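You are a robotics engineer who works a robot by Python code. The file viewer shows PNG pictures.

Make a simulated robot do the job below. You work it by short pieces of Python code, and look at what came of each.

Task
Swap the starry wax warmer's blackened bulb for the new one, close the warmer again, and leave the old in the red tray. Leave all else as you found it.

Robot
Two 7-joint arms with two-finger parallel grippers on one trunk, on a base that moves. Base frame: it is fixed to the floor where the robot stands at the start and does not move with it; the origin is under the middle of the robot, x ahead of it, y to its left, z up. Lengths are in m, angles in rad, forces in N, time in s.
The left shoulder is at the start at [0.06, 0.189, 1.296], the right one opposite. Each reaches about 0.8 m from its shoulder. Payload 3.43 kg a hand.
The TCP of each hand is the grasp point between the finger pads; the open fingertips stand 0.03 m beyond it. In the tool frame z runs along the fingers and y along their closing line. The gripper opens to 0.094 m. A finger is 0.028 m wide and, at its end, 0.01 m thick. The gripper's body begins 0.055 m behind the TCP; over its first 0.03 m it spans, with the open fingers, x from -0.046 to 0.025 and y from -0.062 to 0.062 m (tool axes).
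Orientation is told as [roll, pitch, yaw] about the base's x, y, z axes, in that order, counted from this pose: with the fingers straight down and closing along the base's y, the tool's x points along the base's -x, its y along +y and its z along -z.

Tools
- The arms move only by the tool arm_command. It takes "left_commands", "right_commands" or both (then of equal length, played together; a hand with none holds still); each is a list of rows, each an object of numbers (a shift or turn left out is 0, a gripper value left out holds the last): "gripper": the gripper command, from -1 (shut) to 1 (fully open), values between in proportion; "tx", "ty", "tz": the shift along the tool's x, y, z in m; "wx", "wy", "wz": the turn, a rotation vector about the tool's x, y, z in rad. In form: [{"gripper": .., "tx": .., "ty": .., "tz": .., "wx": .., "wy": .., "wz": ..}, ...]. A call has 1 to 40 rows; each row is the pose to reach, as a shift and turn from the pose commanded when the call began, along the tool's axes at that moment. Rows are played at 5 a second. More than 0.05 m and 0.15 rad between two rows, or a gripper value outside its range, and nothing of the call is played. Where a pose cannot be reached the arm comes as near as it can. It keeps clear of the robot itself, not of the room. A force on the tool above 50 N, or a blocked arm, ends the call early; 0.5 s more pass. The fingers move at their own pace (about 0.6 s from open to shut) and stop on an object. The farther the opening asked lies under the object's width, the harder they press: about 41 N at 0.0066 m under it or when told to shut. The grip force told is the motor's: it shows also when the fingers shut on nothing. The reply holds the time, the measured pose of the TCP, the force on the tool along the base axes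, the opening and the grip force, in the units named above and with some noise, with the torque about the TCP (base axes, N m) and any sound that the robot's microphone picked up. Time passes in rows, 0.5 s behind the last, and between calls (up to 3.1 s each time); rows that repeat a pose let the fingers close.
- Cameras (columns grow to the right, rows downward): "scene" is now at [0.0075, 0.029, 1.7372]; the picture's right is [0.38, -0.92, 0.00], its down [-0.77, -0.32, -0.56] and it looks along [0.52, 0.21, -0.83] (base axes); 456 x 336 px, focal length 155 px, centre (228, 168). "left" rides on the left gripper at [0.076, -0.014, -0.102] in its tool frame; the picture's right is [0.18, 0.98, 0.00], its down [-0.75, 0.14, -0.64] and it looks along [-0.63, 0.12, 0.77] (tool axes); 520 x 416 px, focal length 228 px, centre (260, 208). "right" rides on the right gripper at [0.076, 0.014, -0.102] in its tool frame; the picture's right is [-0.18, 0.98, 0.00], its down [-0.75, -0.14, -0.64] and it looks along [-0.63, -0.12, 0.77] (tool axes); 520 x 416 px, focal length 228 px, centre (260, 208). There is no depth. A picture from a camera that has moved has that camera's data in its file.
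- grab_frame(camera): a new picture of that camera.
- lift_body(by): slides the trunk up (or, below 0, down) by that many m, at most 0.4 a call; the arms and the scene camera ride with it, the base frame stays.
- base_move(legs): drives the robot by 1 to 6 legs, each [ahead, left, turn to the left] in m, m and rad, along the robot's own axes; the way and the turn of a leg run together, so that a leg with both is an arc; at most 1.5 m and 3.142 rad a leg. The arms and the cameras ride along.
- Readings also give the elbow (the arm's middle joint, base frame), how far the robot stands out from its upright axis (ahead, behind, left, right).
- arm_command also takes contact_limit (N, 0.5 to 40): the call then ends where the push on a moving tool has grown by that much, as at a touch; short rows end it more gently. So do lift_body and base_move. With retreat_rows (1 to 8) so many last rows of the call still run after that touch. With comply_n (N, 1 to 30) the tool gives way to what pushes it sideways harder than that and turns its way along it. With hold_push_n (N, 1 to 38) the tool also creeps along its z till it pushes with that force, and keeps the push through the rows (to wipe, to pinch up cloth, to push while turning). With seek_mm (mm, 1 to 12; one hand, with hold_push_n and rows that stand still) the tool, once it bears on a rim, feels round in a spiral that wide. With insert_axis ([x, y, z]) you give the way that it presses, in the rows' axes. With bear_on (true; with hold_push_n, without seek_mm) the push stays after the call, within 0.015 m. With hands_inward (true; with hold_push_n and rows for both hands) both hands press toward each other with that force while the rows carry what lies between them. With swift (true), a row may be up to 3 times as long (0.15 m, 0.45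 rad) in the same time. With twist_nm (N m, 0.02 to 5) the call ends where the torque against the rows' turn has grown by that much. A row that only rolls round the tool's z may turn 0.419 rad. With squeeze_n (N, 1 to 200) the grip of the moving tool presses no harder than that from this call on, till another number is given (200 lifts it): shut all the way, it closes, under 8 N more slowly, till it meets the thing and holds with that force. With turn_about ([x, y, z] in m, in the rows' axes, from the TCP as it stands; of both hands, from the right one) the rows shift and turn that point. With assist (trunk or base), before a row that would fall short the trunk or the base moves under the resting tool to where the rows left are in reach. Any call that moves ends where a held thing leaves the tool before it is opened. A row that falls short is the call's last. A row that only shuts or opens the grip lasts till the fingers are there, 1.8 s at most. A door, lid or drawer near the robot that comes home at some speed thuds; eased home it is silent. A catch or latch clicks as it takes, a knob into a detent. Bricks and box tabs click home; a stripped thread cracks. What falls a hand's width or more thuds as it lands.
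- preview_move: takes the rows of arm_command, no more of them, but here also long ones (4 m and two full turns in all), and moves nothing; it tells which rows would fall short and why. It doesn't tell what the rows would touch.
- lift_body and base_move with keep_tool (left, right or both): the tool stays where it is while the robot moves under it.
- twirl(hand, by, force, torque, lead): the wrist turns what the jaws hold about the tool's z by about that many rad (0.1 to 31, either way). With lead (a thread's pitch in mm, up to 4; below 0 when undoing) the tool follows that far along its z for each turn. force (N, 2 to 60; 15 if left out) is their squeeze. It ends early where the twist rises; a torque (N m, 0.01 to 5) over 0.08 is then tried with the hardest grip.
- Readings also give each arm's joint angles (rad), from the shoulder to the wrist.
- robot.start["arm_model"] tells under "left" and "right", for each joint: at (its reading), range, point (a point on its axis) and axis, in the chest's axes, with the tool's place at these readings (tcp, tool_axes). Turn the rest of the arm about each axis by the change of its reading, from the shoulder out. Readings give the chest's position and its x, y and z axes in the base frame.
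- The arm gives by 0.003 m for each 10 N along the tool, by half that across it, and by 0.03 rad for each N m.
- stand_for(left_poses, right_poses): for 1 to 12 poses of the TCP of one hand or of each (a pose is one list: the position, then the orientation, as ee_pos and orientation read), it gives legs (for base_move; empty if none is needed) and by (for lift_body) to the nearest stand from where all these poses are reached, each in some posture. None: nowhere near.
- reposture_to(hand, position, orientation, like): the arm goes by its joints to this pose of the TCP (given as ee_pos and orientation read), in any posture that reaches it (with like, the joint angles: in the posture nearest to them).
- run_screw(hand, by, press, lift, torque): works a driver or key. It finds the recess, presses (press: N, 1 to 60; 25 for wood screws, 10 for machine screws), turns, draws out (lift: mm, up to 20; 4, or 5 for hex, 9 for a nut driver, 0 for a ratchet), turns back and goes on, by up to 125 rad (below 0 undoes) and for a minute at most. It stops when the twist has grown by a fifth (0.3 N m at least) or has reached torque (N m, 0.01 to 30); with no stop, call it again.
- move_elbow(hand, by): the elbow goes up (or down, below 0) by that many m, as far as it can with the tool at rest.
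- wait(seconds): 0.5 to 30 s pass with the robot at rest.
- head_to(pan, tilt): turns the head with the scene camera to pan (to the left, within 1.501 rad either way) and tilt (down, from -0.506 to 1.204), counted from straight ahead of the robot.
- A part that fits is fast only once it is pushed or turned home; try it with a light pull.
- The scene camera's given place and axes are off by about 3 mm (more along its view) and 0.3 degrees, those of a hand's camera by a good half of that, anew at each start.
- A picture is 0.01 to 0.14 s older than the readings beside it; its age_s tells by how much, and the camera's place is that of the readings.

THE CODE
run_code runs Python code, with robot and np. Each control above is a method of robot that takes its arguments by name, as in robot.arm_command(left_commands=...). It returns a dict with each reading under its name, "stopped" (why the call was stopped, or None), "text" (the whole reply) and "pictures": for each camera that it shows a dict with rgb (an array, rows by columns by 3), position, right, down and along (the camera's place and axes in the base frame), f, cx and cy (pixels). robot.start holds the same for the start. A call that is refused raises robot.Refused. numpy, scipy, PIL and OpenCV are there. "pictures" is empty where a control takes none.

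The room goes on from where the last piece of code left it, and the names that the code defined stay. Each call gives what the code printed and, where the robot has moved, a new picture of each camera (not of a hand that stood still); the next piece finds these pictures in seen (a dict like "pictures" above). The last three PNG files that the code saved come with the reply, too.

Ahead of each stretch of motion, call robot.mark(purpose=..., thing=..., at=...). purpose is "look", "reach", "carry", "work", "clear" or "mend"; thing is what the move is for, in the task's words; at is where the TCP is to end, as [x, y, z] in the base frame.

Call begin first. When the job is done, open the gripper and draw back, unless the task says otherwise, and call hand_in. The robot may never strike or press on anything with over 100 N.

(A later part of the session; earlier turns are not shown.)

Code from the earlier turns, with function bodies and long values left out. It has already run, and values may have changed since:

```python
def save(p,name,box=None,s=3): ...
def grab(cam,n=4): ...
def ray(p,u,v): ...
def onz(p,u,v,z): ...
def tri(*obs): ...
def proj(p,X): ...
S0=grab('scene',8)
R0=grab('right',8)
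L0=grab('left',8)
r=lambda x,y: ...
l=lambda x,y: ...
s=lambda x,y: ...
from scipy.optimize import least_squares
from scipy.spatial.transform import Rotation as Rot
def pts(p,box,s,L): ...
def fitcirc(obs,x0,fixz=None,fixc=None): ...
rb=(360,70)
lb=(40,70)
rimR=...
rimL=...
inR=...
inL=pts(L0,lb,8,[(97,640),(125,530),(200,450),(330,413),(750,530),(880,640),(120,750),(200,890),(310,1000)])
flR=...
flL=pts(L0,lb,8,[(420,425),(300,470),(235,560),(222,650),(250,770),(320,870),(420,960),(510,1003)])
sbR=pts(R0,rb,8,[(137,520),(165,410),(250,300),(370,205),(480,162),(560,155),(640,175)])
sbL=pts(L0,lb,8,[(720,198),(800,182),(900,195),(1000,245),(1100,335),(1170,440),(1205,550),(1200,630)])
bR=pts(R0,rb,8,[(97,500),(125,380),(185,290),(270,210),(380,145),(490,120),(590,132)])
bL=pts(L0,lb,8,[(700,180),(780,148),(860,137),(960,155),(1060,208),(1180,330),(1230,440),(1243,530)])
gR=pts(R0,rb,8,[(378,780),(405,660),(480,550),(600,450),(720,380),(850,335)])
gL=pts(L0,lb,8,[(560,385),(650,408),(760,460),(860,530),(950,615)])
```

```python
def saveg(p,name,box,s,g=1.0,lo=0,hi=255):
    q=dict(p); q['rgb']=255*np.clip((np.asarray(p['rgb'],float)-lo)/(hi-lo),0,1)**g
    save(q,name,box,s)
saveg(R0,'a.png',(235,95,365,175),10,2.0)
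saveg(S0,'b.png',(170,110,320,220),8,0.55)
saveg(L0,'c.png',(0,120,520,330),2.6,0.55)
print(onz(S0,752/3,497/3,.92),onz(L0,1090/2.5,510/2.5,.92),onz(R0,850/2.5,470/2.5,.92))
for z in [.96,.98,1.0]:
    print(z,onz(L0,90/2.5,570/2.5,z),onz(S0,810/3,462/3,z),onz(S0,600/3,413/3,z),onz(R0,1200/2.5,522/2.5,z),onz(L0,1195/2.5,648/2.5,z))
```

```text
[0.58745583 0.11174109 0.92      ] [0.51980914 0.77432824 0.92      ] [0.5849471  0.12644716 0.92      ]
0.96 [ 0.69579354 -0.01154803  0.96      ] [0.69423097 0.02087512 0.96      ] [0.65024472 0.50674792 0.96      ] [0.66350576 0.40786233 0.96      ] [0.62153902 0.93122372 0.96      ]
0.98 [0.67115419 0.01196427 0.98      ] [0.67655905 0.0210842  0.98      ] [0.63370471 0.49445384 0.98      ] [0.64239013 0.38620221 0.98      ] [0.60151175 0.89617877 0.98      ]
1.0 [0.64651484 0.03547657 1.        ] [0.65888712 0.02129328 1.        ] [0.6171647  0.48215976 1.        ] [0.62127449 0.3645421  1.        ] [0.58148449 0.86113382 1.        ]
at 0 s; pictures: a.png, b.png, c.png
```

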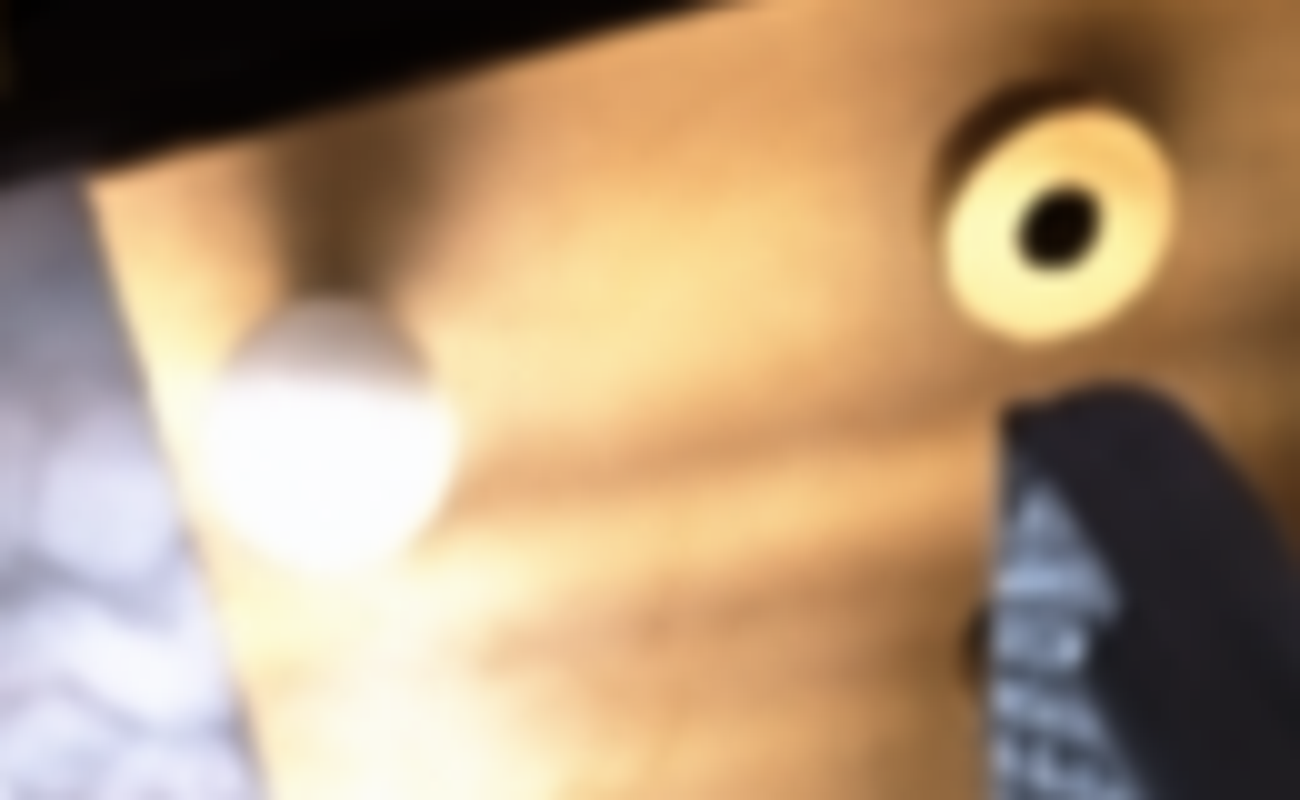

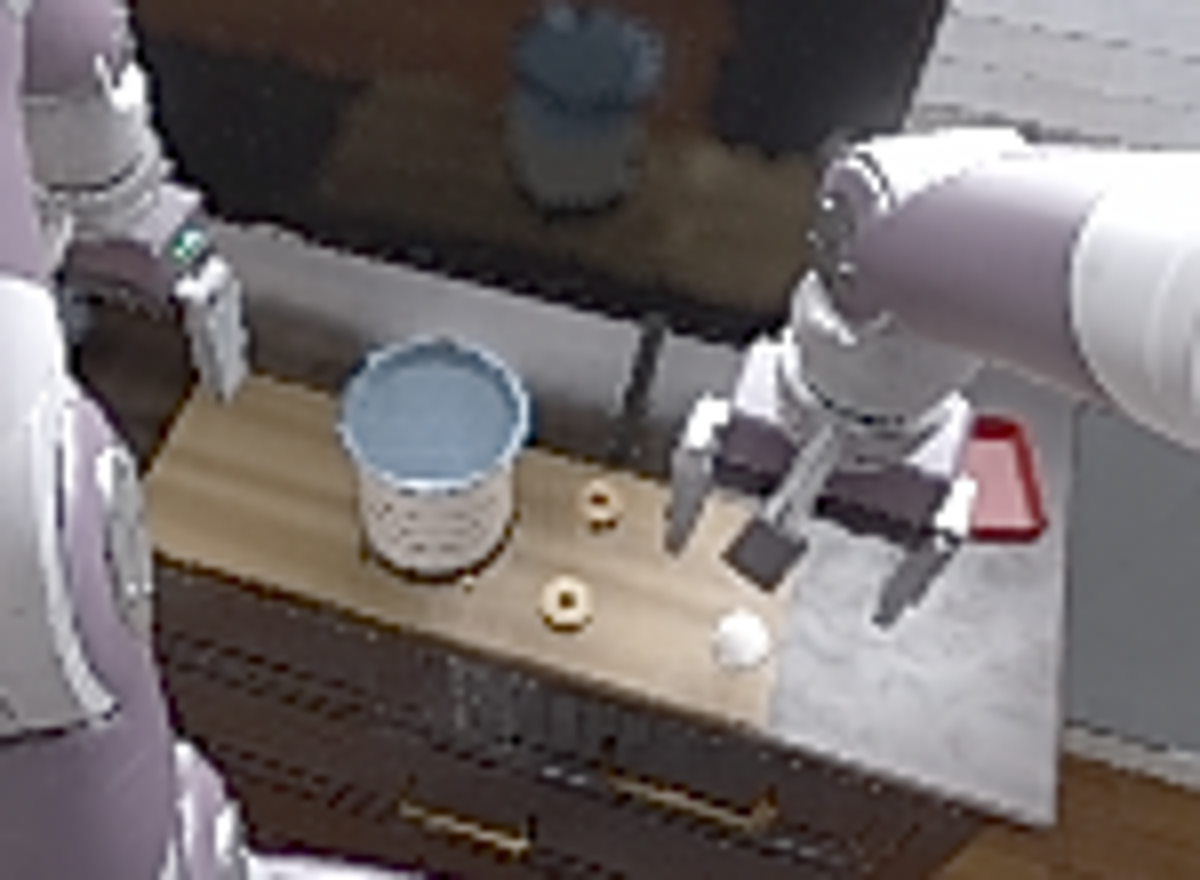

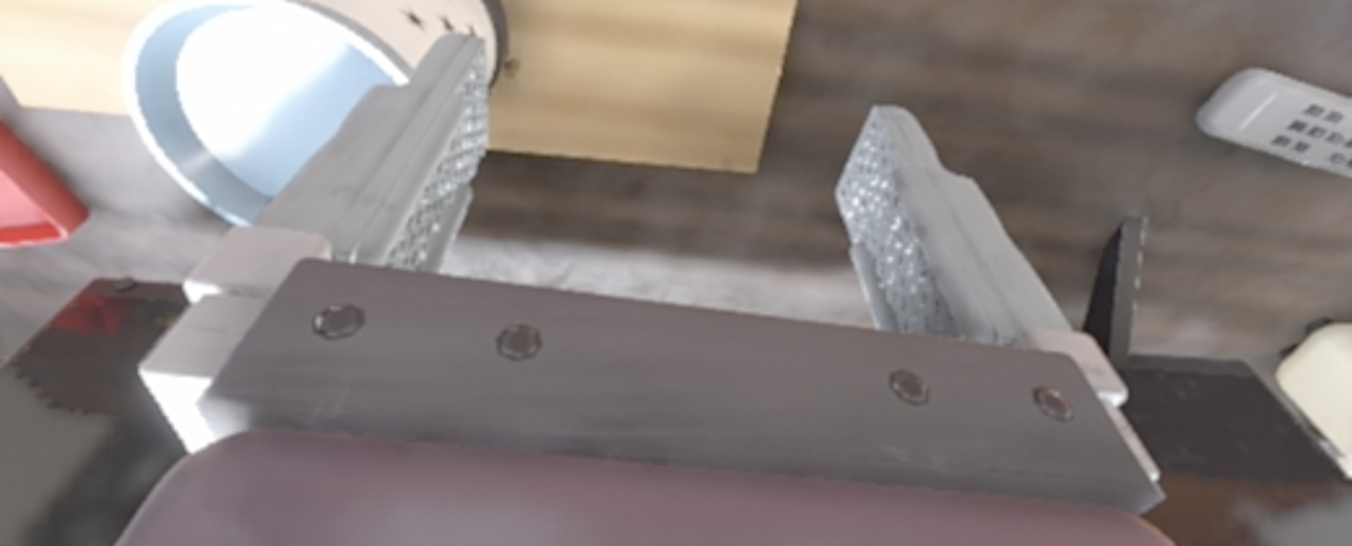

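```python
from scipy.spatial.transform import Slerp
from scipy.interpolate import PchipInterpolator
RZ=np.diag([-1.,1,-1])
def RM(o): return Rot.from_euler('xyz',o).as_matrix()@RZ
def ORI(R): return Rot.from_matrix(R@RZ).as_euler('xyz')
def state(n=6):
    rs=[robot.grab_frame(camera='scene') for _ in range(n)]
    return rs
r_=robot.grab_frame(camera='scene'); print(r_.keys()); print(r_['text'])
last=robot.start
def pose(h): return np.array(last[h+'_ee_pos']),RM(last[h+'_orientation'])
def G(w): return float(np.clip(-1+2*w/0.094,-1,1))
def row(p0,R0_,p,R,g=None):
    t=R0_.T@(np.array(p)-p0); w=Rot.from_matrix(R0_.T@R).as_rotvec()
    d=dict(tx=t[0],ty=t[1],tz=t[2],wx=w[0],wy=w[1],wz=w[2]); d={k:float(v) for k,v in d.items()}
    if g is not None: d['gripper']=float(g)
    return d
def path(h,wps,g=None,step=0.035,astep=0.11,n=None,start=None,gspan=(0,0.8)):
    p0,R0_=start if start is not None else pose(h)
    P=[p0]+[np.array(w[0],float) for w in wps]; Rs=[R0_]
    for w in wps: Rs.append(Rs[-1] if w[1] is None else (RM(w[1]) if np.ndim(w[1])==1 else w[1]))
    seg=[max(np.linalg.norm(P[i+1]-P[i])/step,Rot.from_matrix(Rs[i].T@Rs[i+1]).magnitude()/astep,1e-3) for i in range(len(wps))]
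    s=np.r_[0,np.cumsum(seg)]
    f=PchipInterpolator(s,np.array(P)); sl=Slerp(s,Rot.from_matrix(np.array(Rs)))
    if n is None: n=int(np.ceil(s[-1]))+2
    v=np.minimum(1,np.minimum(np.arange(1,n+1),np.arange(n,0,-1))/2.6)
    u=np.clip(np.cumsum(v)/v.sum(),0,1)
    g0=G(last[h+'_finger_gap']); rows=[]
    for x in u:
        gg=None if g is None else g0+(g-g0)*np.clip((x-gspan[0])/(gspan[1]-gspan[0]),0,1)
        rows.append(row(p0,R0_,f(x*s[-1]),sl(x*s[-1]).as_matrix(),gg))
    return rows
def rep(r,hs=('left','right')):
    print('t',r['t'],'stopped',r['stopped'])
    for h in hs: print(h,r[h+'_ee_pos'],r[h+'_orientation'],'F',r[h+'_wrist_force'],'T',r[h+'_wrist_torque'],'gap',r[h+'_finger_gap'],r[h+'_finger_force'])
    std=set(robot.start.keys())
    for k in r:
        if k not in std: print('  ',k,':',r[k])
def do(left=None,right=None,**kw):
    global last
    a={}
    if left is not None:a['left_commands']=left
    if right is not None:a['right_commands']=right
    last=robot.arm_command(**a,**kw)
    rep(last,[h for h,x in (('left',left),('right',right)) if x is not None]); return last
C=np.array([0.459,0.2347]); tilt=0.455
dwall=np.array([0,-np.sin(tilt),-np.cos(tilt)])
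rim=np.array([C[0],C[1]+0.0612,1.068])
gr=rim+dwall*(0.013-0.03); pre=gr-dwall*0.035
rows=path('left',[(pre,[-tilt,0,0])],g=G(0.036))
print(len(rows),robot.preview_move(left_commands=rows)['text'])
robot.mark(purpose='reach',thing="the wax warmer's dish",at=gr.tolist())
do(left=rows); print(last['text'])
L1=grab('left',6); save(L1,'a.png',None,2.5)
```

```text
dict_keys(['stopped', 'text', 'taken', 'pictures'])
taken
7 left hand would fall short: row 7 (row 7: joint 6 at its end (1 is at the shoulder); short by 0.005 m and 0.017 rad; another posture of the arm reaches the last pose; with assist the robot looks for a place from which the rows are in reach)
t 2.6 stopped None
left [0.4559, 0.3193, 1.1186] [-0.44, 0.003, 0.003] F [-0.2, -0.2, 0.3] T [0.02, 0.03, 0.01] gap 0.0364 0.0
   left hand out of reach, approached as far as the arm can : row 7 (row 7: joint 6 at its end (1 is at the shoulder); short by 0.005 m and 0.017 rad)
   left joints allow a turn about the tool's z of : [2.094, -3.84]
t: 2.6
left_ee_pos: [0.4559, 0.3193, 1.1186]
left_orientation: [-0.44, 0.003, 0.003]
left_wrist_force: [-0.2, -0.2, 0.3]
left_wrist_torque: [0.02, 0.03, 0.01]
left_finger_gap: 0.0364
left_finger_force: 0.0
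left_joint angles: [0.503, 0.74, 0.124, 1.581, 0.468, 0.972, -0.819]
left_elbow: [0.2814, 0.3072, 1.4901]
left hand out of reach, approached as far as the arm can: row 7 (row 7: joint 6 at its end (1 is at the shoulder); short by 0.005 m and 0.017 rad)
right_ee_pos: [0.3501, -0.0063, 1.2276]
right_orientation: [-0.002, 0.0, -0.001]
right_wrist_force: [-0.5, 0.5, -0.6]
right_wrist_torque: [-0.01, 0.03, 0.0]
right_finger_gap: 0.094
right_finger_force: 0.0
right_joint angles: [-0.562, -0.019, 0.553, 1.709, 0.0, 0.901, 0.562]
right_elbow: [0.1497, -0.1339, 1.5726]
left joints allow a turn about the tool's z of: [2.094, -3.84]
trunk travel left (down, up): [-0.868, 0.122]
robot x, y, heading: [-0.0037, -0.0013, -0.003]
stands out: [0.509, 0.23, 0.468, 0.278]
chest position: [0.0023, 0.002, 1.2968]
chest axes: [[1.0, 0.0, -0.0013], [0.0, 1.0, -0.001], [0.0013, 0.001, 1.0]]
head pan, tilt: [0.394, 0.977]
at 3 s; pictures: scene, left, a.png
```

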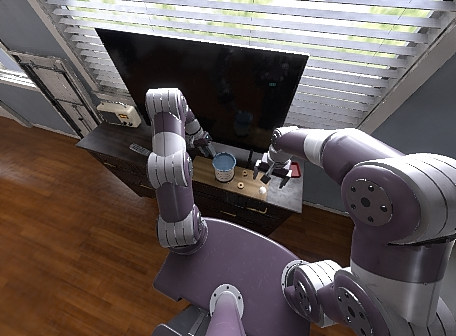

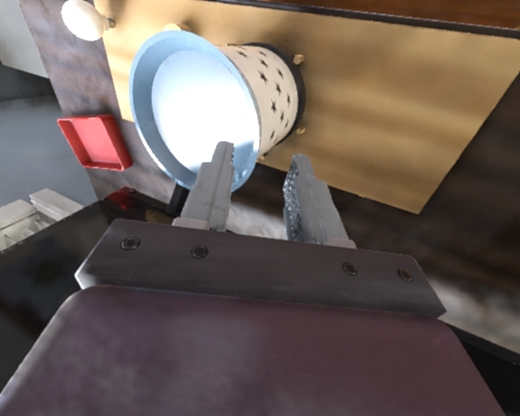

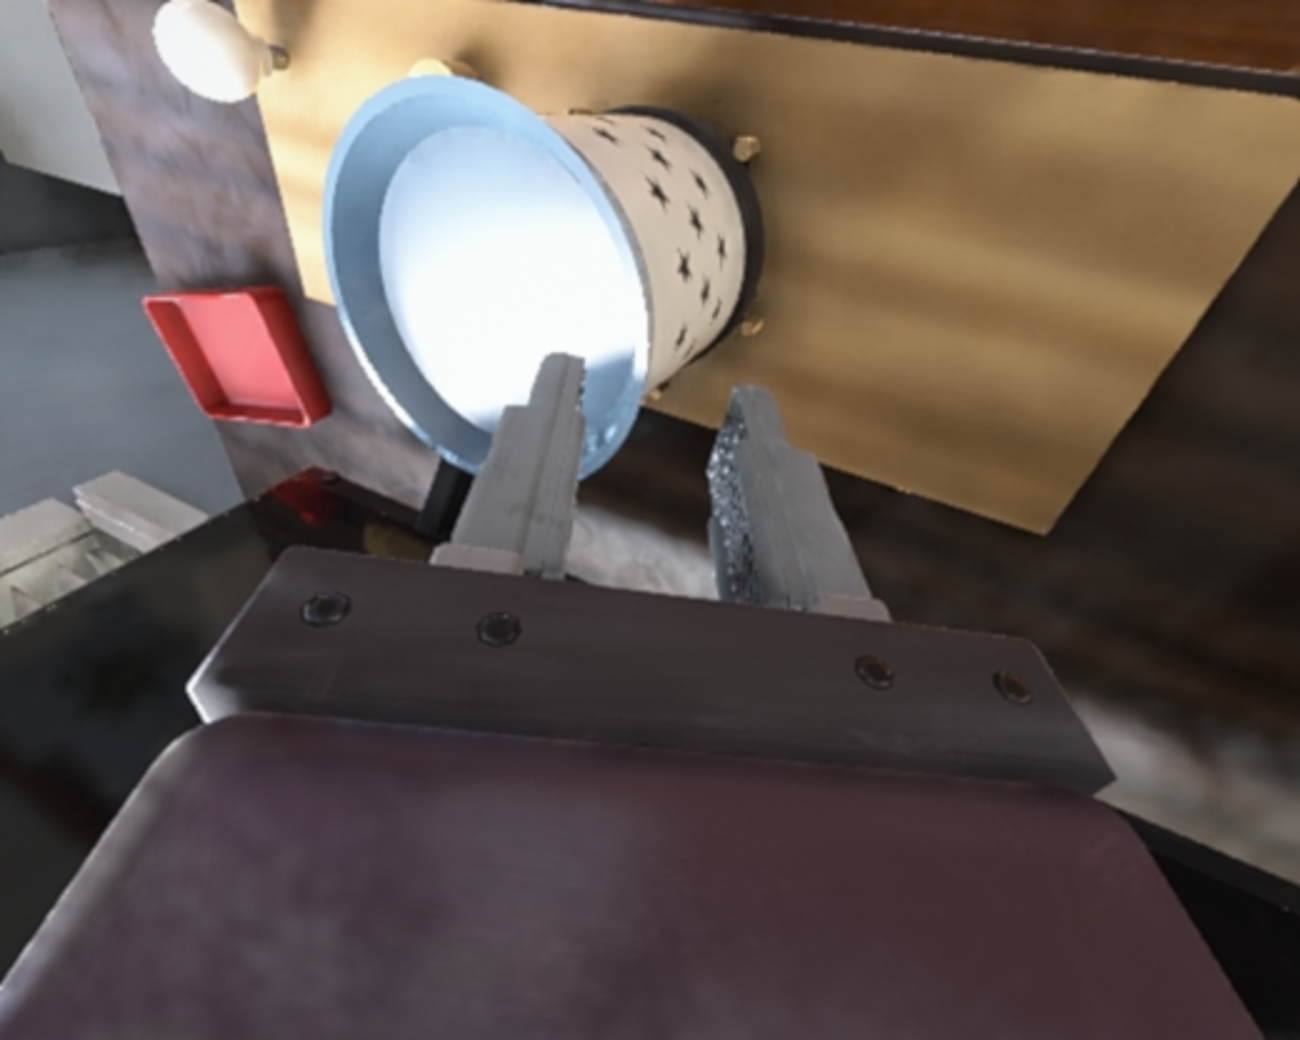

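```python
save(L1,'a.png',(50,0,130,55),14)
save(L1,'b.png',(120,20,320,200),6)
AM=robot.start['arm_model']
def fk(h,q):
    m=AM[h]; R=np.eye(3); t=np.zeros(3); P=[]
    for i in range(7):
        p=np.array(m['point'][i]);a=np.array(m['axis'][i]);a=a/np.linalg.norm(a)
        P.append(R@p+t)
        Ri=Rot.from_rotvec(a*(q[i]-m['at'][i])).as_matrix()
        t=R@(p-Ri@p)+t; R=R@Ri
    return R@np.array(m['tcp'])+t,R@np.array(m['tool_axes']).T,np.array(P)
p,R,P=fk('left',last['left_joint angles']); print(p+last['chest position'],ORI(R))
def ik(h,p,o,chest=(0.002,0.002,1.2968),yaw=0,q0=None):
    R=RM(o) if np.ndim(o)==1 else o
    Rc=Rot.from_euler('z',yaw).as_matrix(); pl=Rc.T@(np.array(p)-chest); Rl=Rc.T@R
    rg=np.array(AM[h]['range']); q0=np.clip(last[h+'_joint angles'] if q0 is None else q0,rg[:,0]+.01,rg[:,1]-.01)
    def res(q):
        a,b,_=fk(h,q); mg=np.minimum(q-rg[:,0],rg[:,1]-q)
        return np.r_[(a-pl)*100,Rot.from_matrix(b@Rl.T).as_rotvec()*30,np.maximum(0,0.3-mg)*.3,(q-q0)*0.01]
    o=least_squares(res,q0,bounds=(rg[:,0],rg[:,1]))
    return o.x.round(2),round(float(np.linalg.norm(o.fun[:6])),3)
for ch in [(0,0,1.297),(0,0,1.39),(0.0,0.15,1.39),(0.03,0.12,1.39)]:
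    print(ch)
    for h,nm,p,o in [('left','grasp',gr,[-tilt,0,0]),('left','lift',gr+[0,0,.04],[-tilt,0,0]),('left','aside',gr+[-.02,.17,.03],[-tilt,0,0]),('left','down',gr+[-.015,.16,-.12],[-tilt,0,0]),
        ('left','bulb',[.459,.234,1.03],[0,0,0]),('left','bulbup',[.459,.234,1.15],[0,0,0]),('right','bulb',[.459,.234,1.02],[0,0,0]),('right','bulbup',[.459,.234,1.15],[0,0,0]),('right','new',[.427,-.006,.98],[0,0,0]),('right','tray',[.62,-.11,.97],[0,-.6,0])]:
        print('  ',h,nm,ik(h,p,o,ch))
print(onz(R0,225,10,0.0),onz(R0,225,10,0.1),onz(R0,265,2,0.05))
```

```text
[0.45592478 0.3198147  1.12116119] [-4.37724928e-01 -1.62507136e-04  4.30502508e-03]
(0, 0, 1.297)
   left grasp (array([ 0.47,  0.97, -0.16,  1.73,  0.53,  0.89, -0.87]), 0.001)
   left lift (array([ 0.47,  0.9 , -0.2 ,  1.76,  0.5 ,  0.96, -0.82]), 0.052)
   left aside (array([ 0.77,  1.02, -0.22,  1.59,  0.38,  0.96, -1.  ]), 5.124)
   left down (array([ 0.76,  1.43, -0.21,  1.27,  0.39,  0.96, -1.03]), 1.945)
   left bulb (array([ 0.12,  0.75,  0.28,  1.7 ,  0.  ,  0.42, -0.12]), 0.0)
   left bulbup (array([ 0.12,  0.66, -0.13,  1.94,  0.  ,  0.68, -0.12]), 0.0)
   right bulb (array([-0.81,  1.44, -0.21,  0.92,  0.  ,  0.96,  0.81]), 1.591)
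   right bulbup (array([-0.81,  1.1 , -0.21,  1.19,  0.  ,  0.96,  0.81]), 4.014)
   right new (array([-0.46,  0.7 ,  0.69,  1.31, -0.  ,  0.44,  0.46]), 0.0)
   right tray (array([-0.18,  1.11,  0.24,  1.35,  0.6 , -0.18, -0.45]), 0.0)
(0, 0, 1.39)
   left grasp (array([ 0.47,  1.2 , -0.15,  1.65,  0.6 ,  0.76, -0.98]), 0.001)
   left lift (array([ 0.47,  1.1 , -0.16,  1.7 ,  0.57,  0.81, -0.94]), 0.001)
   left aside (array([ 0.77,  1.27, -0.21,  1.41,  0.38,  0.96, -1.03]), 2.922)
   left down (array([ 0.76,  1.71, -0.21,  1.  ,  0.39,  0.96, -1.03]), 1.936)
   left bulb (array([ 0.12,  0.99,  0.33,  1.55,  0.  ,  0.28, -0.12]), 0.0)
   left bulbup (array([ 0.12,  0.68,  0.25,  1.73,  0.  ,  0.47, -0.12]), 0.0)
   right bulb (array([-0.81,  1.72, -0.21,  0.64,  0.  ,  0.96,  0.81]), 1.624)
   right bulbup (array([-0.81,  1.34, -0.21,  1.01,  0.  ,  0.96,  0.81]), 2.027)
   right new (array([-0.46,  1.  ,  0.66,  1.14, -0.  ,  0.34,  0.46]), 0.0)
   right tray (array([-0.18,  1.39,  0.26,  1.08,  0.52, -0.2 , -0.36]), 0.0)
(0.0, 0.15, 1.39)
   left grasp (array([ 0.14,  0.88,  0.35,  1.58,  0.9 ,  0.59, -0.96]), 0.0)
   left lift (array([ 0.14,  0.79,  0.3 ,  1.66,  0.83,  0.63, -0.88]), 0.0)
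   left aside (array([ 0.54,  1.11, -0.16,  1.73,  0.56,  0.79, -1.  ]), 0.001)
   left down (array([ 0.51,  1.51, -0.09,  1.4 ,  0.66,  0.68, -1.1 ]), 0.0)
   left bulb (array([-0.25,  1.01,  0.3 ,  1.51,  0.  ,  0.31,  0.25]), 0.0)
   left bulbup (array([-0.25,  0.71,  0.24,  1.69,  0.  ,  0.5 ,  0.25]), 0.0)
   right bulb (array([-0.6 ,  1.12,  0.44,  0.97, -0.  ,  0.61,  0.6 ]), 0.0)
   right bulbup (array([-0.6 ,  1.04, -0.12,  1.52, -0.  ,  0.7 ,  0.6 ]), 0.0)
   right new (array([-0.09,  0.88,  0.79,  1.25, -0.  ,  0.22,  0.1 ]), 0.0)
   right tray (array([ 0.16,  1.32,  0.43,  0.96, -0.52, -0.18,  0.38]), 0.0)
(0.03, 0.12, 1.39)
   left grasp (array([ 0.23,  0.81,  0.42,  1.65,  0.92,  0.57, -1.08]), 0.0)
   left lift (array([ 0.23,  0.72,  0.36,  1.73,  0.85,  0.61, -1.  ]), 0.0)
   left aside (array([ 0.63,  1.1 , -0.16,  1.77,  0.53,  0.78, -1.07]), 0.001)
   left down (array([ 0.61,  1.45, -0.  ,  1.4 ,  0.62,  0.67, -1.17]), 0.0)
   left bulb (array([-0.2 ,  0.93,  0.38,  1.63,  0.01,  0.2 ,  0.19]), 0.0)
   left bulbup (array([-0.2 ,  0.62,  0.29,  1.82,  0.  ,  0.41,  0.19]), 0.0)
   right bulb (array([-0.69,  1.1 ,  0.46,  1.  , -0.  ,  0.59,  0.69]), 0.0)
   right bulbup (array([-0.69,  1.  , -0.06,  1.52, -0.  ,  0.68,  0.69]), 0.0)
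   right new (array([-0.19,  0.82,  0.86,  1.31, -0.01,  0.15,  0.19]), 0.0)
   right tray (array([ 0.1 ,  1.16,  0.67,  0.95, -0.22, -0.24,  0.14]), 0.0)
[ 0.21708583 -0.14015499  0.        ] [ 0.22132941 -0.12902554  0.1       ] [0.2256719  0.03649893 0.05      ]
at 3 s; pictures: a.png, b.png
```

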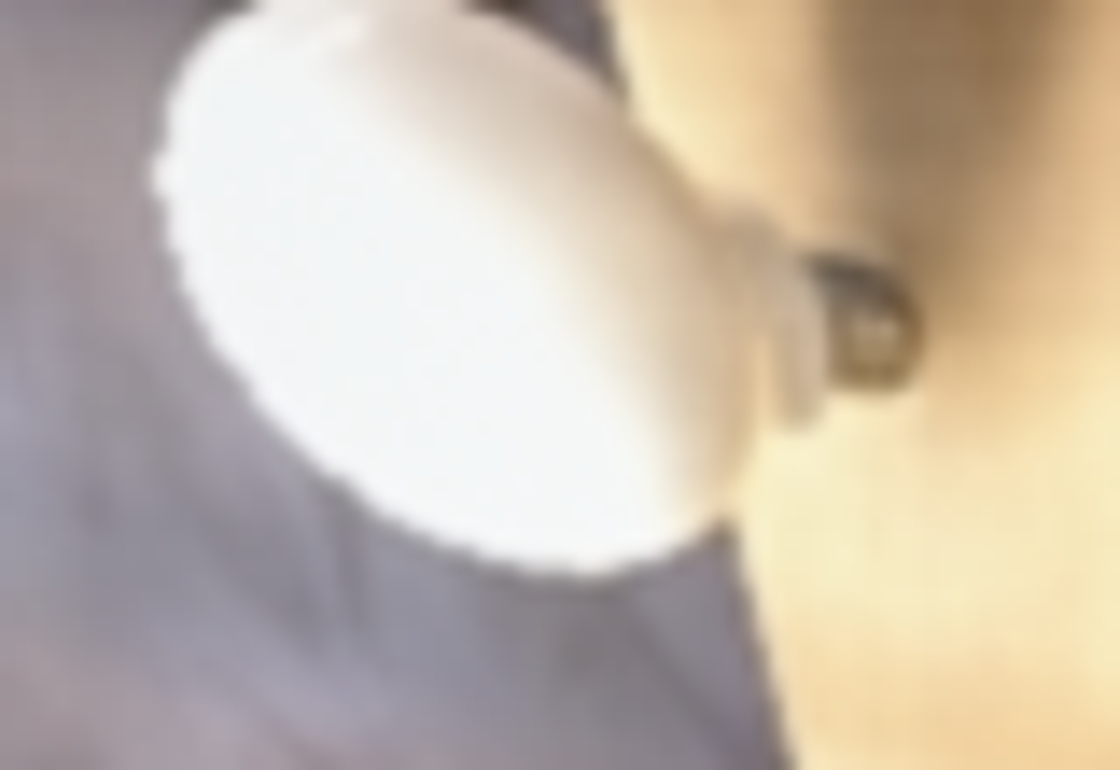

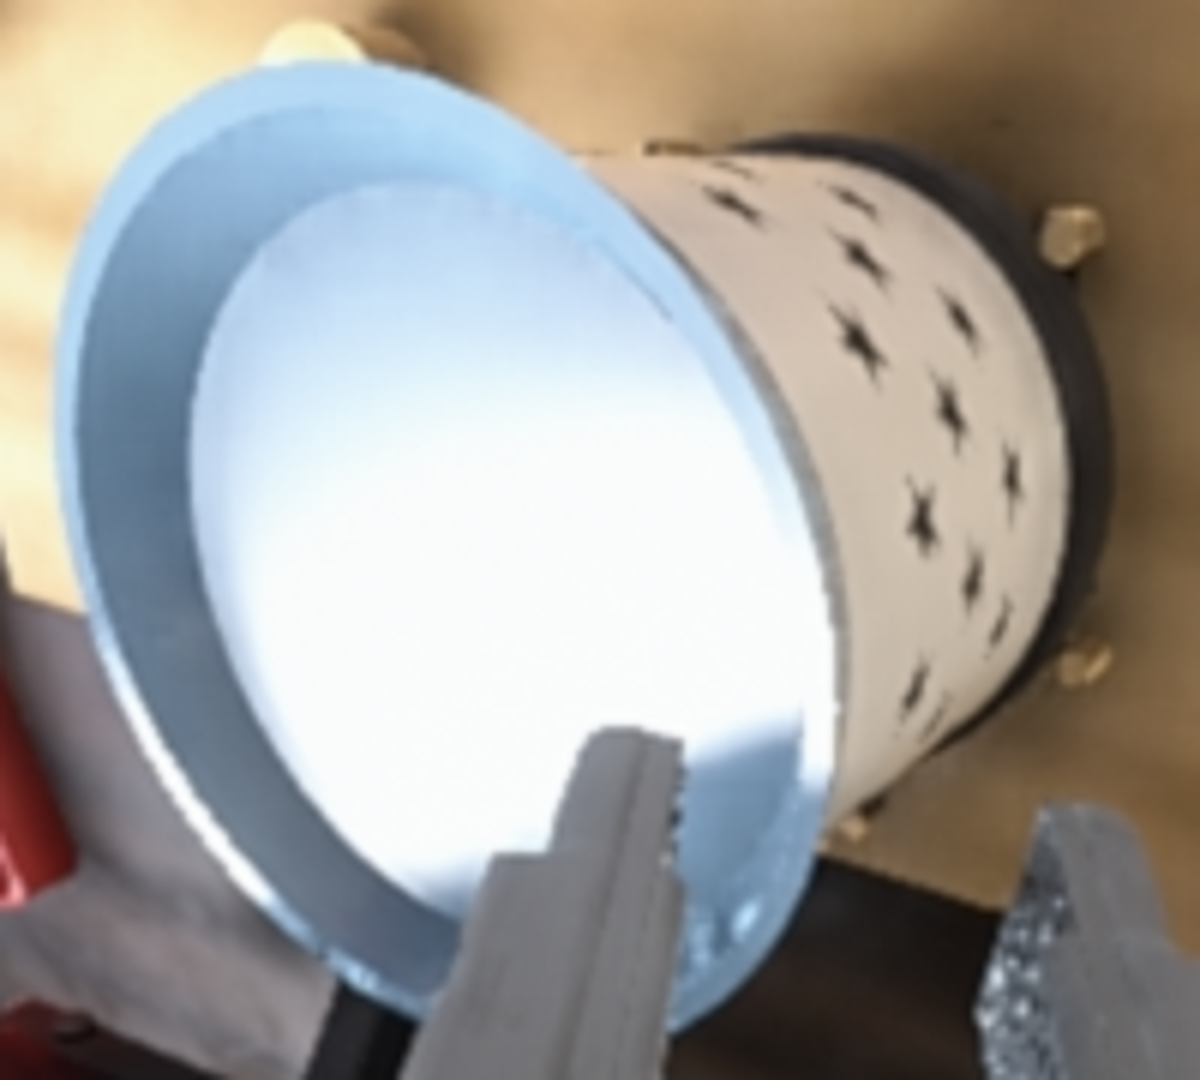

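```python
b1=(120,20)
rim1=pts(L1,b1,6,[(55,400),(75,250),(130,150),(220,82),(320,59),(420,72),(520,120),(620,200),(700,305),(770,440),(820,570),(836,720),(815,860),(760,965),(680,1028),(400,1018),(300,945),(200,835),(120,700),(72,550)])
in1=pts(L1,b1,6,[(77,400),(100,270),(160,175),(240,120),(330,103),(670,318),(760,470),(803,720),(400,995),(300,920),(200,803),(130,680),(90,540)])
fl1=pts(L1,b1,6,[(191,450),(210,320),(260,240),(330,195),(410,182),(200,590),(245,720),(310,820),(380,880),(450,913)])
print(fitcirc(rim1+rimL+rimR,[.47,.23,1.07,.06]),fitcirc(rim1+rimL,[.47,.23,1.07,.06]),fitcirc(rim1,[.47,.23,1.068,.06],fixz=1.068))
print(fitcirc(in1+inL+inR,[.47,.23,1.07,.06]),fitcirc(in1,[.47,.23,1.068,.06],fixz=1.068))
print(fitcirc(fl1+flL+flR,[.47,.23,1.07,.06]))
print('bulb centre',tri((L1,50+440/14,290/14),(R0,235+33.0,95+44.5)))
print('hole',tri((L1,50+865/14,335/14),(R0,235+33.2,95+33.5)),onz(L1,50+865/14,335/14,.925))
print('board BL',tri((L1,1046/2.5,535/2.5),(L0,727/2.5,465/2.5)),'BR',tri((L1,304/2.5,296/2.5),(L0,20/2.5,400/2.5),(R0,672/2.5,482/2.5)))
rows=path('left',[(gr,[-tilt,0,0])],step=0.015)
print(len(rows),robot.preview_move(left_commands=rows)['text'])
```

```text
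(array([0.4595, 0.2341, 1.0684, 0.0634]), 0.00133) (array([0.4616, 0.2318, 1.0655, 0.064 ]), 0.00103) (array([0.4609, 0.233 , 1.0657, 0.0631]), 0.00044)
(array([0.4592, 0.2343, 1.0685, 0.0588]), 0.001) (array([0.4606, 0.2332, 1.068 , 0.0589]), 0.0004)
(array([0.459 , 0.2338, 1.0556, 0.0519]), 0.00136)
bulb centre (array([ 0.4267, -0.008 ,  0.9719]), [0.0012, 0.0012])
hole (array([ 0.4258, -0.0064,  0.9301]), [0.0024, 0.0024]) [ 0.4289562  -0.01426861  0.925     ]
board BL (array([0.5358, 0.4728, 0.9134]), [0.0002, 0.0002]) BR (array([ 0.5659, -0.0278,  0.9264]), [0.0023, 0.0012, 0.0011])
5 every row is in reach
at 3 s; pictures: scene
```

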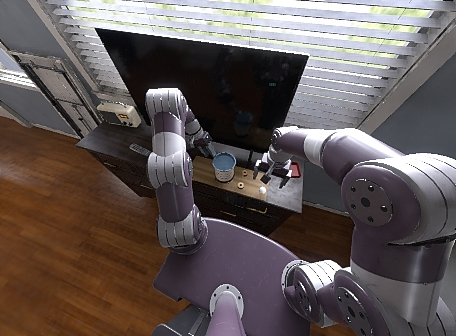

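```python
C=np.array([0.460,0.2337])
rim=np.array([C[0],C[1]+0.0608,1.0675])
gr=rim+dwall*(0.0125-0.03)
rows=path('left',[(gr,[-tilt,0,0])],step=0.012,g=G(0.022))
do(left=rows,contact_limit=5)
L2=grab('left',6); save(L2,'a.png',(90,0,400,280),4)
R2=grab('right',6); save(R2,'b.png',(360,70,520,215),6)
```

```text
t 4.7 stopped None
left [0.462, 0.303, 1.0833] [-0.451, 0.006, 0.001] F [-0.6, -0.6, -0.2] T [0.02, -0.02, -0.01] gap 0.0227 0.1
   left joints allow a turn about the tool's z of : [2.094, -3.84]
at 5 s; pictures: scene, left, a.png, b.png
```

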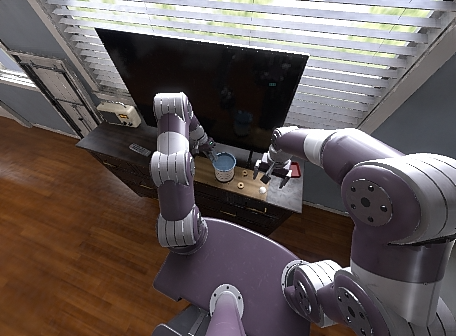

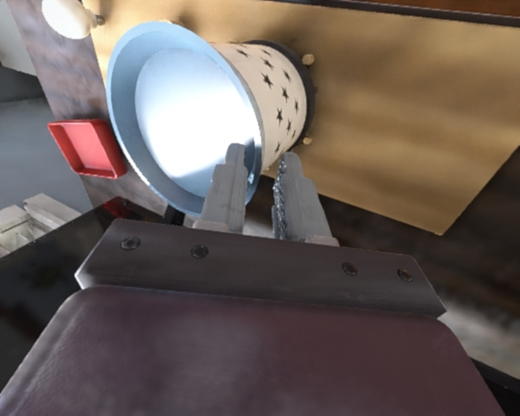

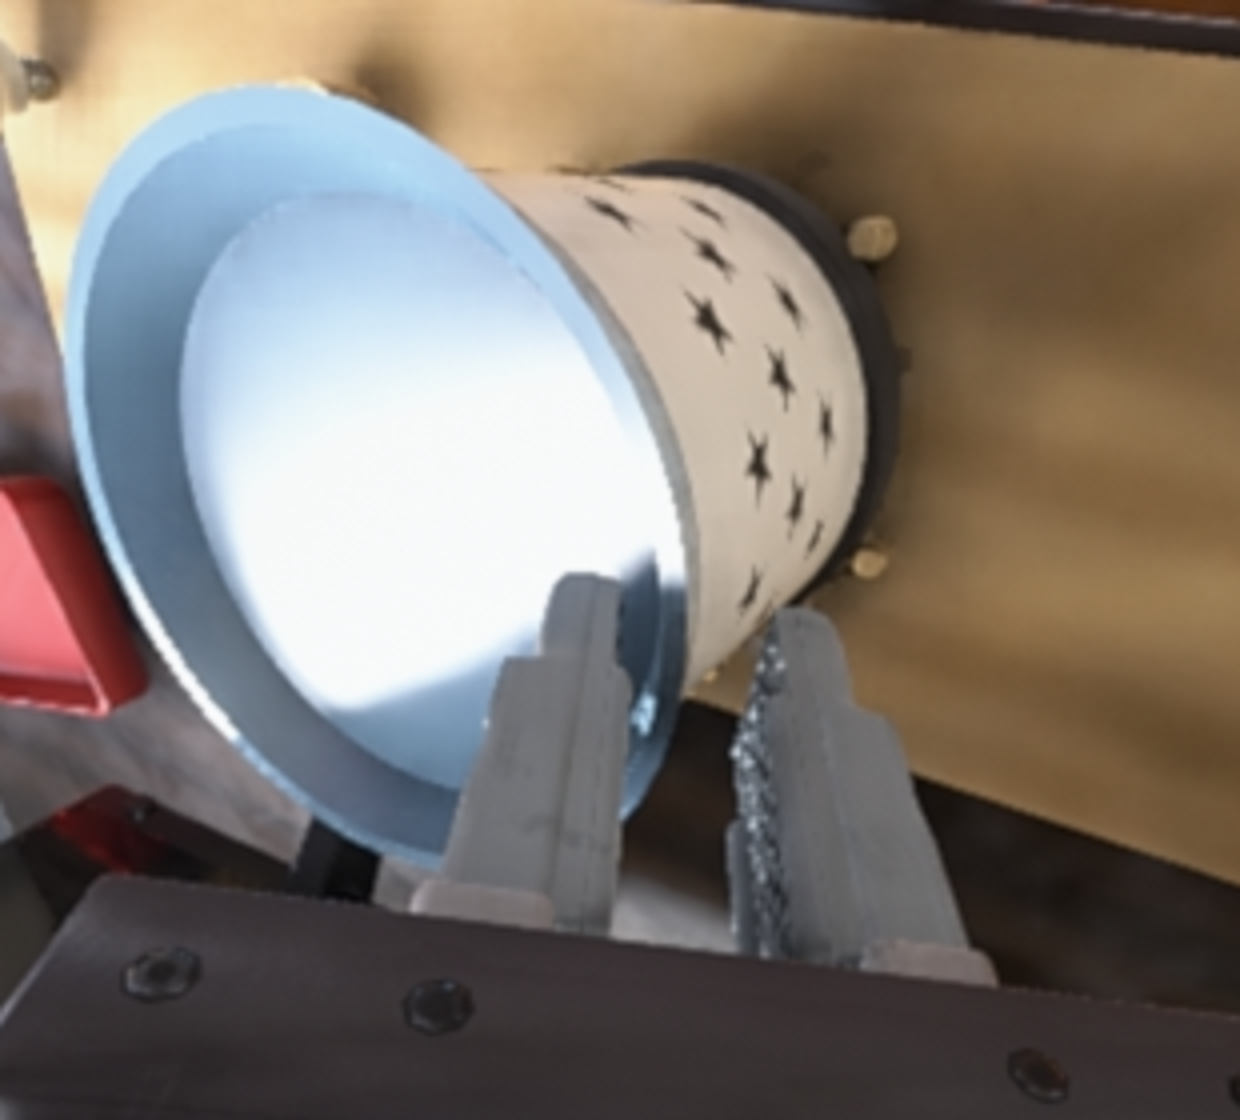

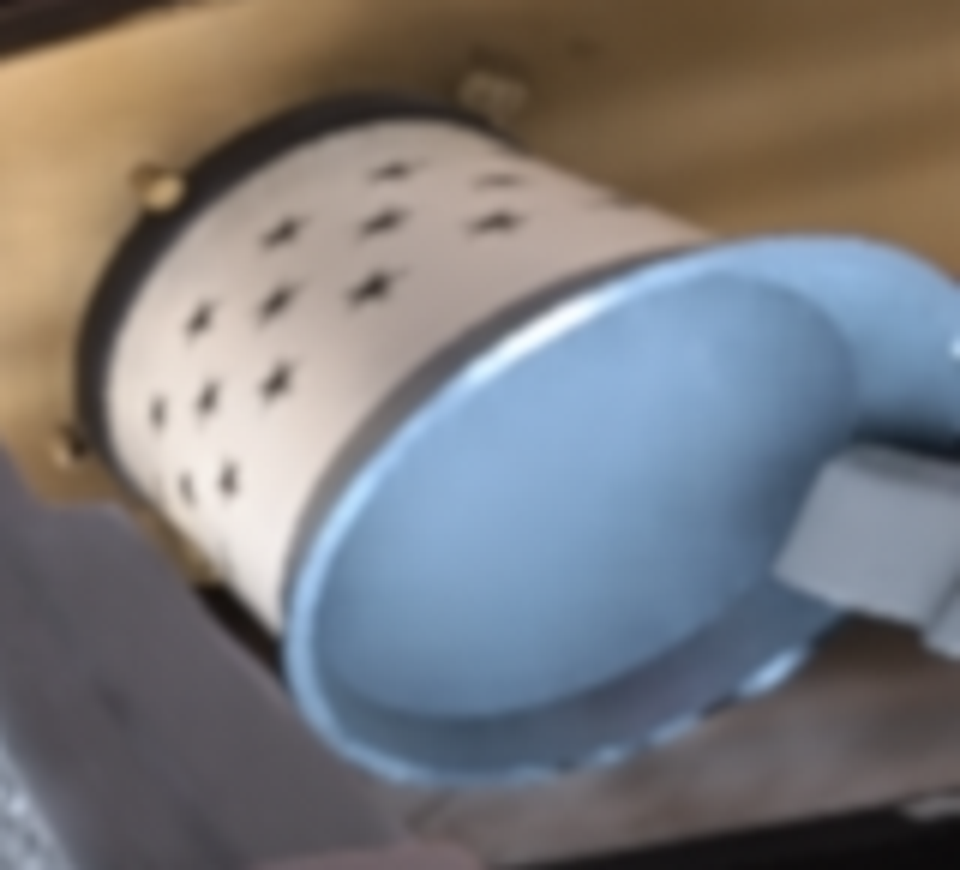

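```python
b2=(90,0)
rim2=pts(L2,b2,4,[(67,350),(80,230),(130,145),(200,95),(275,83),(360,100),(450,152),(520,220),(590,325),(650,440),(683,560),(687,650),(670,745),(625,825),(430,868),(330,825),(230,742),(140,630),(85,490)])
in2=pts(L2,b2,4,[(84,350),(100,250),(150,170),(210,132),(600,390),(657,560),(658,660),(430,852),(330,805),(235,725),(150,612),(100,480)])
a=fitcirc(rim2,[.46,.23,1.067,.06],fixz=1.0675);b=fitcirc(in2,[.46,.23,1.067,.06],fixz=1.0675);print(a,b)
print(fitcirc(rim2+rim1,[.46,.23,1.067,.06]))
p,R=pose('left')
for f in (a[0],b[0]):
    print(R.T@(np.array([f[0],f[1]+f[3],1.0675])-p))
for y in (-0.01135,0.01135):
    print((proj(L2,p+R@np.array([0.01,y,0.03]))-b2)*4)
print(R.T@(L2['position']-p))
```

```text
(array([0.461 , 0.2301, 1.0762, 0.0635]), 0.00073) (array([0.4601, 0.2303, 1.067 , 0.0587]), 0.00044)
(array([0.4569, 0.2375, 1.0747, 0.0599]), 0.00091)
[ 0.00091458 -0.00157001  0.01832208]
[ 0.00181917 -0.00570689  0.02033155]
[[628.05951887 608.71910991]]
[[769.10571512 632.8335846 ]]
[ 0.07535781 -0.01504163 -0.10143589]
at 5 s; pictures: none, as the robot has not moved
```

```python
sh=dict(tx=0.001,ty=-0.0033,tz=0.0015)
do(left=[dict(sh,gripper=G(0.016)),dict(sh,gripper=G(0.014)),dict(sh,gripper=-1),dict(sh,gripper=-1),dict(sh,gripper=-1)])
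dish_grasp=pose('left')
L3=grab('left',6); save(L3,'a.png',(90,0,400,280),4)
R3=grab('right',6); save(R3,'b.png',(360,70,520,215),6)
```

```text
t 6.2 stopped None
left [0.4595, 0.3001, 1.0828] [-0.445, -0.002, 0.0] F [0.6, -0.1, 0.4] T [0.15, -0.02, 0.02] gap 0.0067 40.8
   left_mean force : [-0.17, 0.23, 0.2]
   right_mean force : [-0.08, -0.13, -0.19]
   left joints allow a turn about the tool's z of : [2.094, -3.84]
at 6 s; pictures: scene, left, a.png, b.png
```

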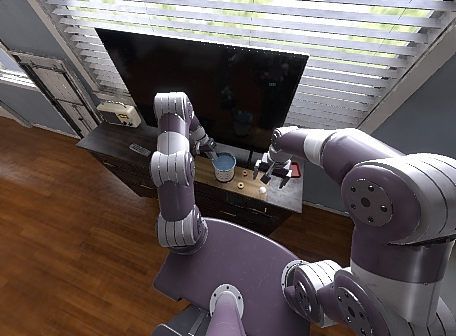

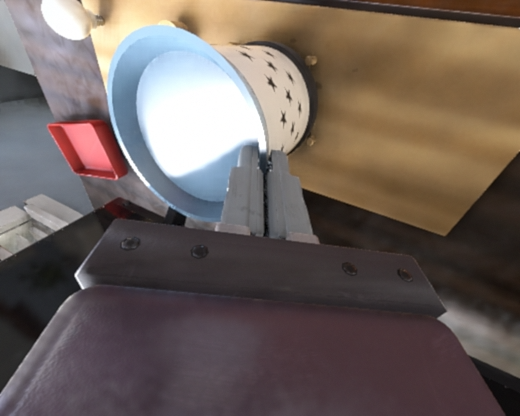

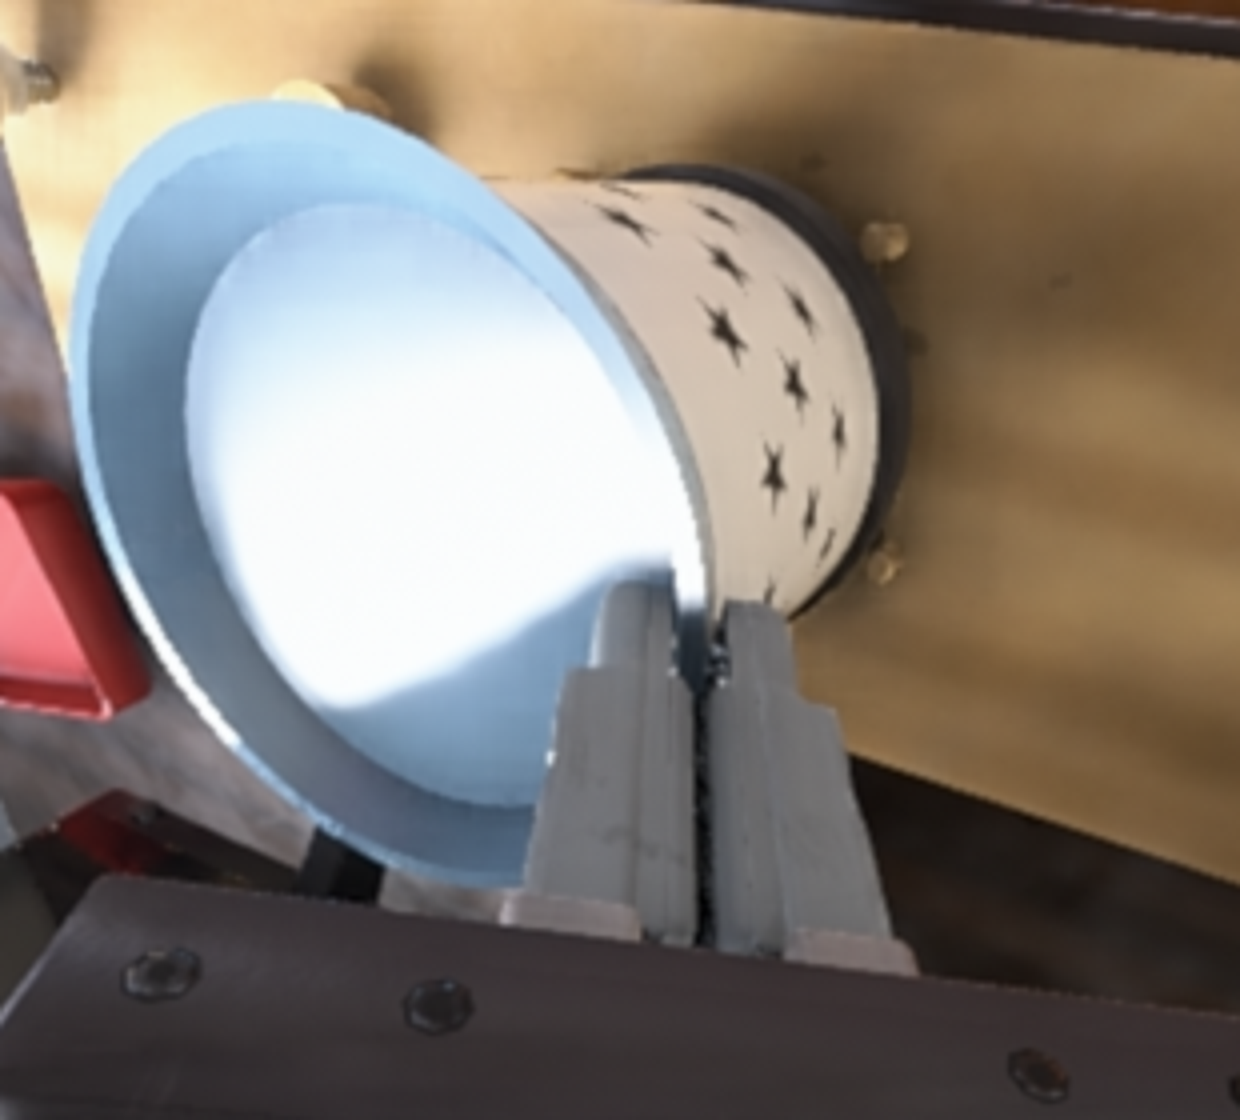

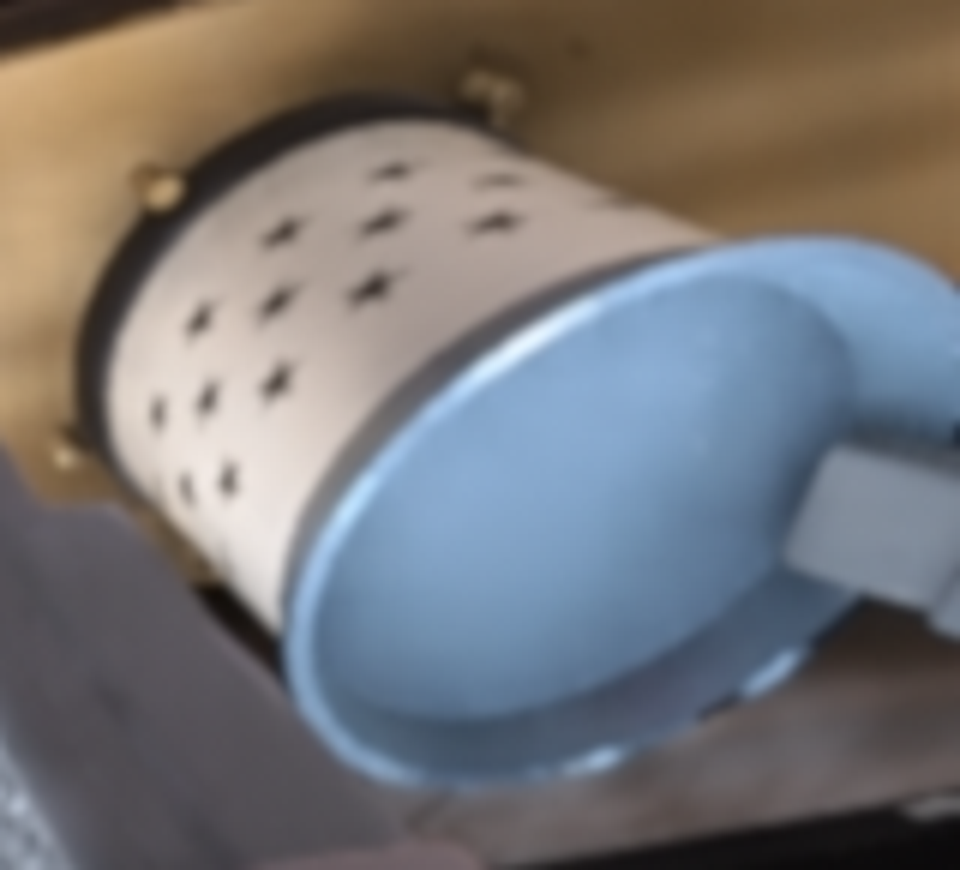

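```python
robot.mark(purpose='carry',thing="the wax warmer's dish",at=(dish_grasp[0]+[0,0,0.08]).tolist())
last=robot.lift_body(by=0.08,contact_limit=12); rep(last); print(last['chest position'])
L4=grab('left',6); save(L4,'a.png',(90,0,400,280),4)
R4=grab('right',6); save(R4,'b.png',(320,50,520,215),6)
```

```text
t 12.0 stopped None
left [0.4608, 0.2979, 1.1628] [-0.455, -0.003, 0.001] F [-0.2, -0.1, -1.6] T [0.13, 0.01, 0.01] gap 0.0067 41.4
right [0.3505, -0.0074, 1.3067] [-0.002, 0.0, -0.001] F [-0.5, 0.3, 0.4] T [0.06, -0.02, 0.01] gap 0.094 0.2
[0.0016, 0.0017, 1.3759]
at 12 s; pictures: scene, right, left, a.png, b.png
```

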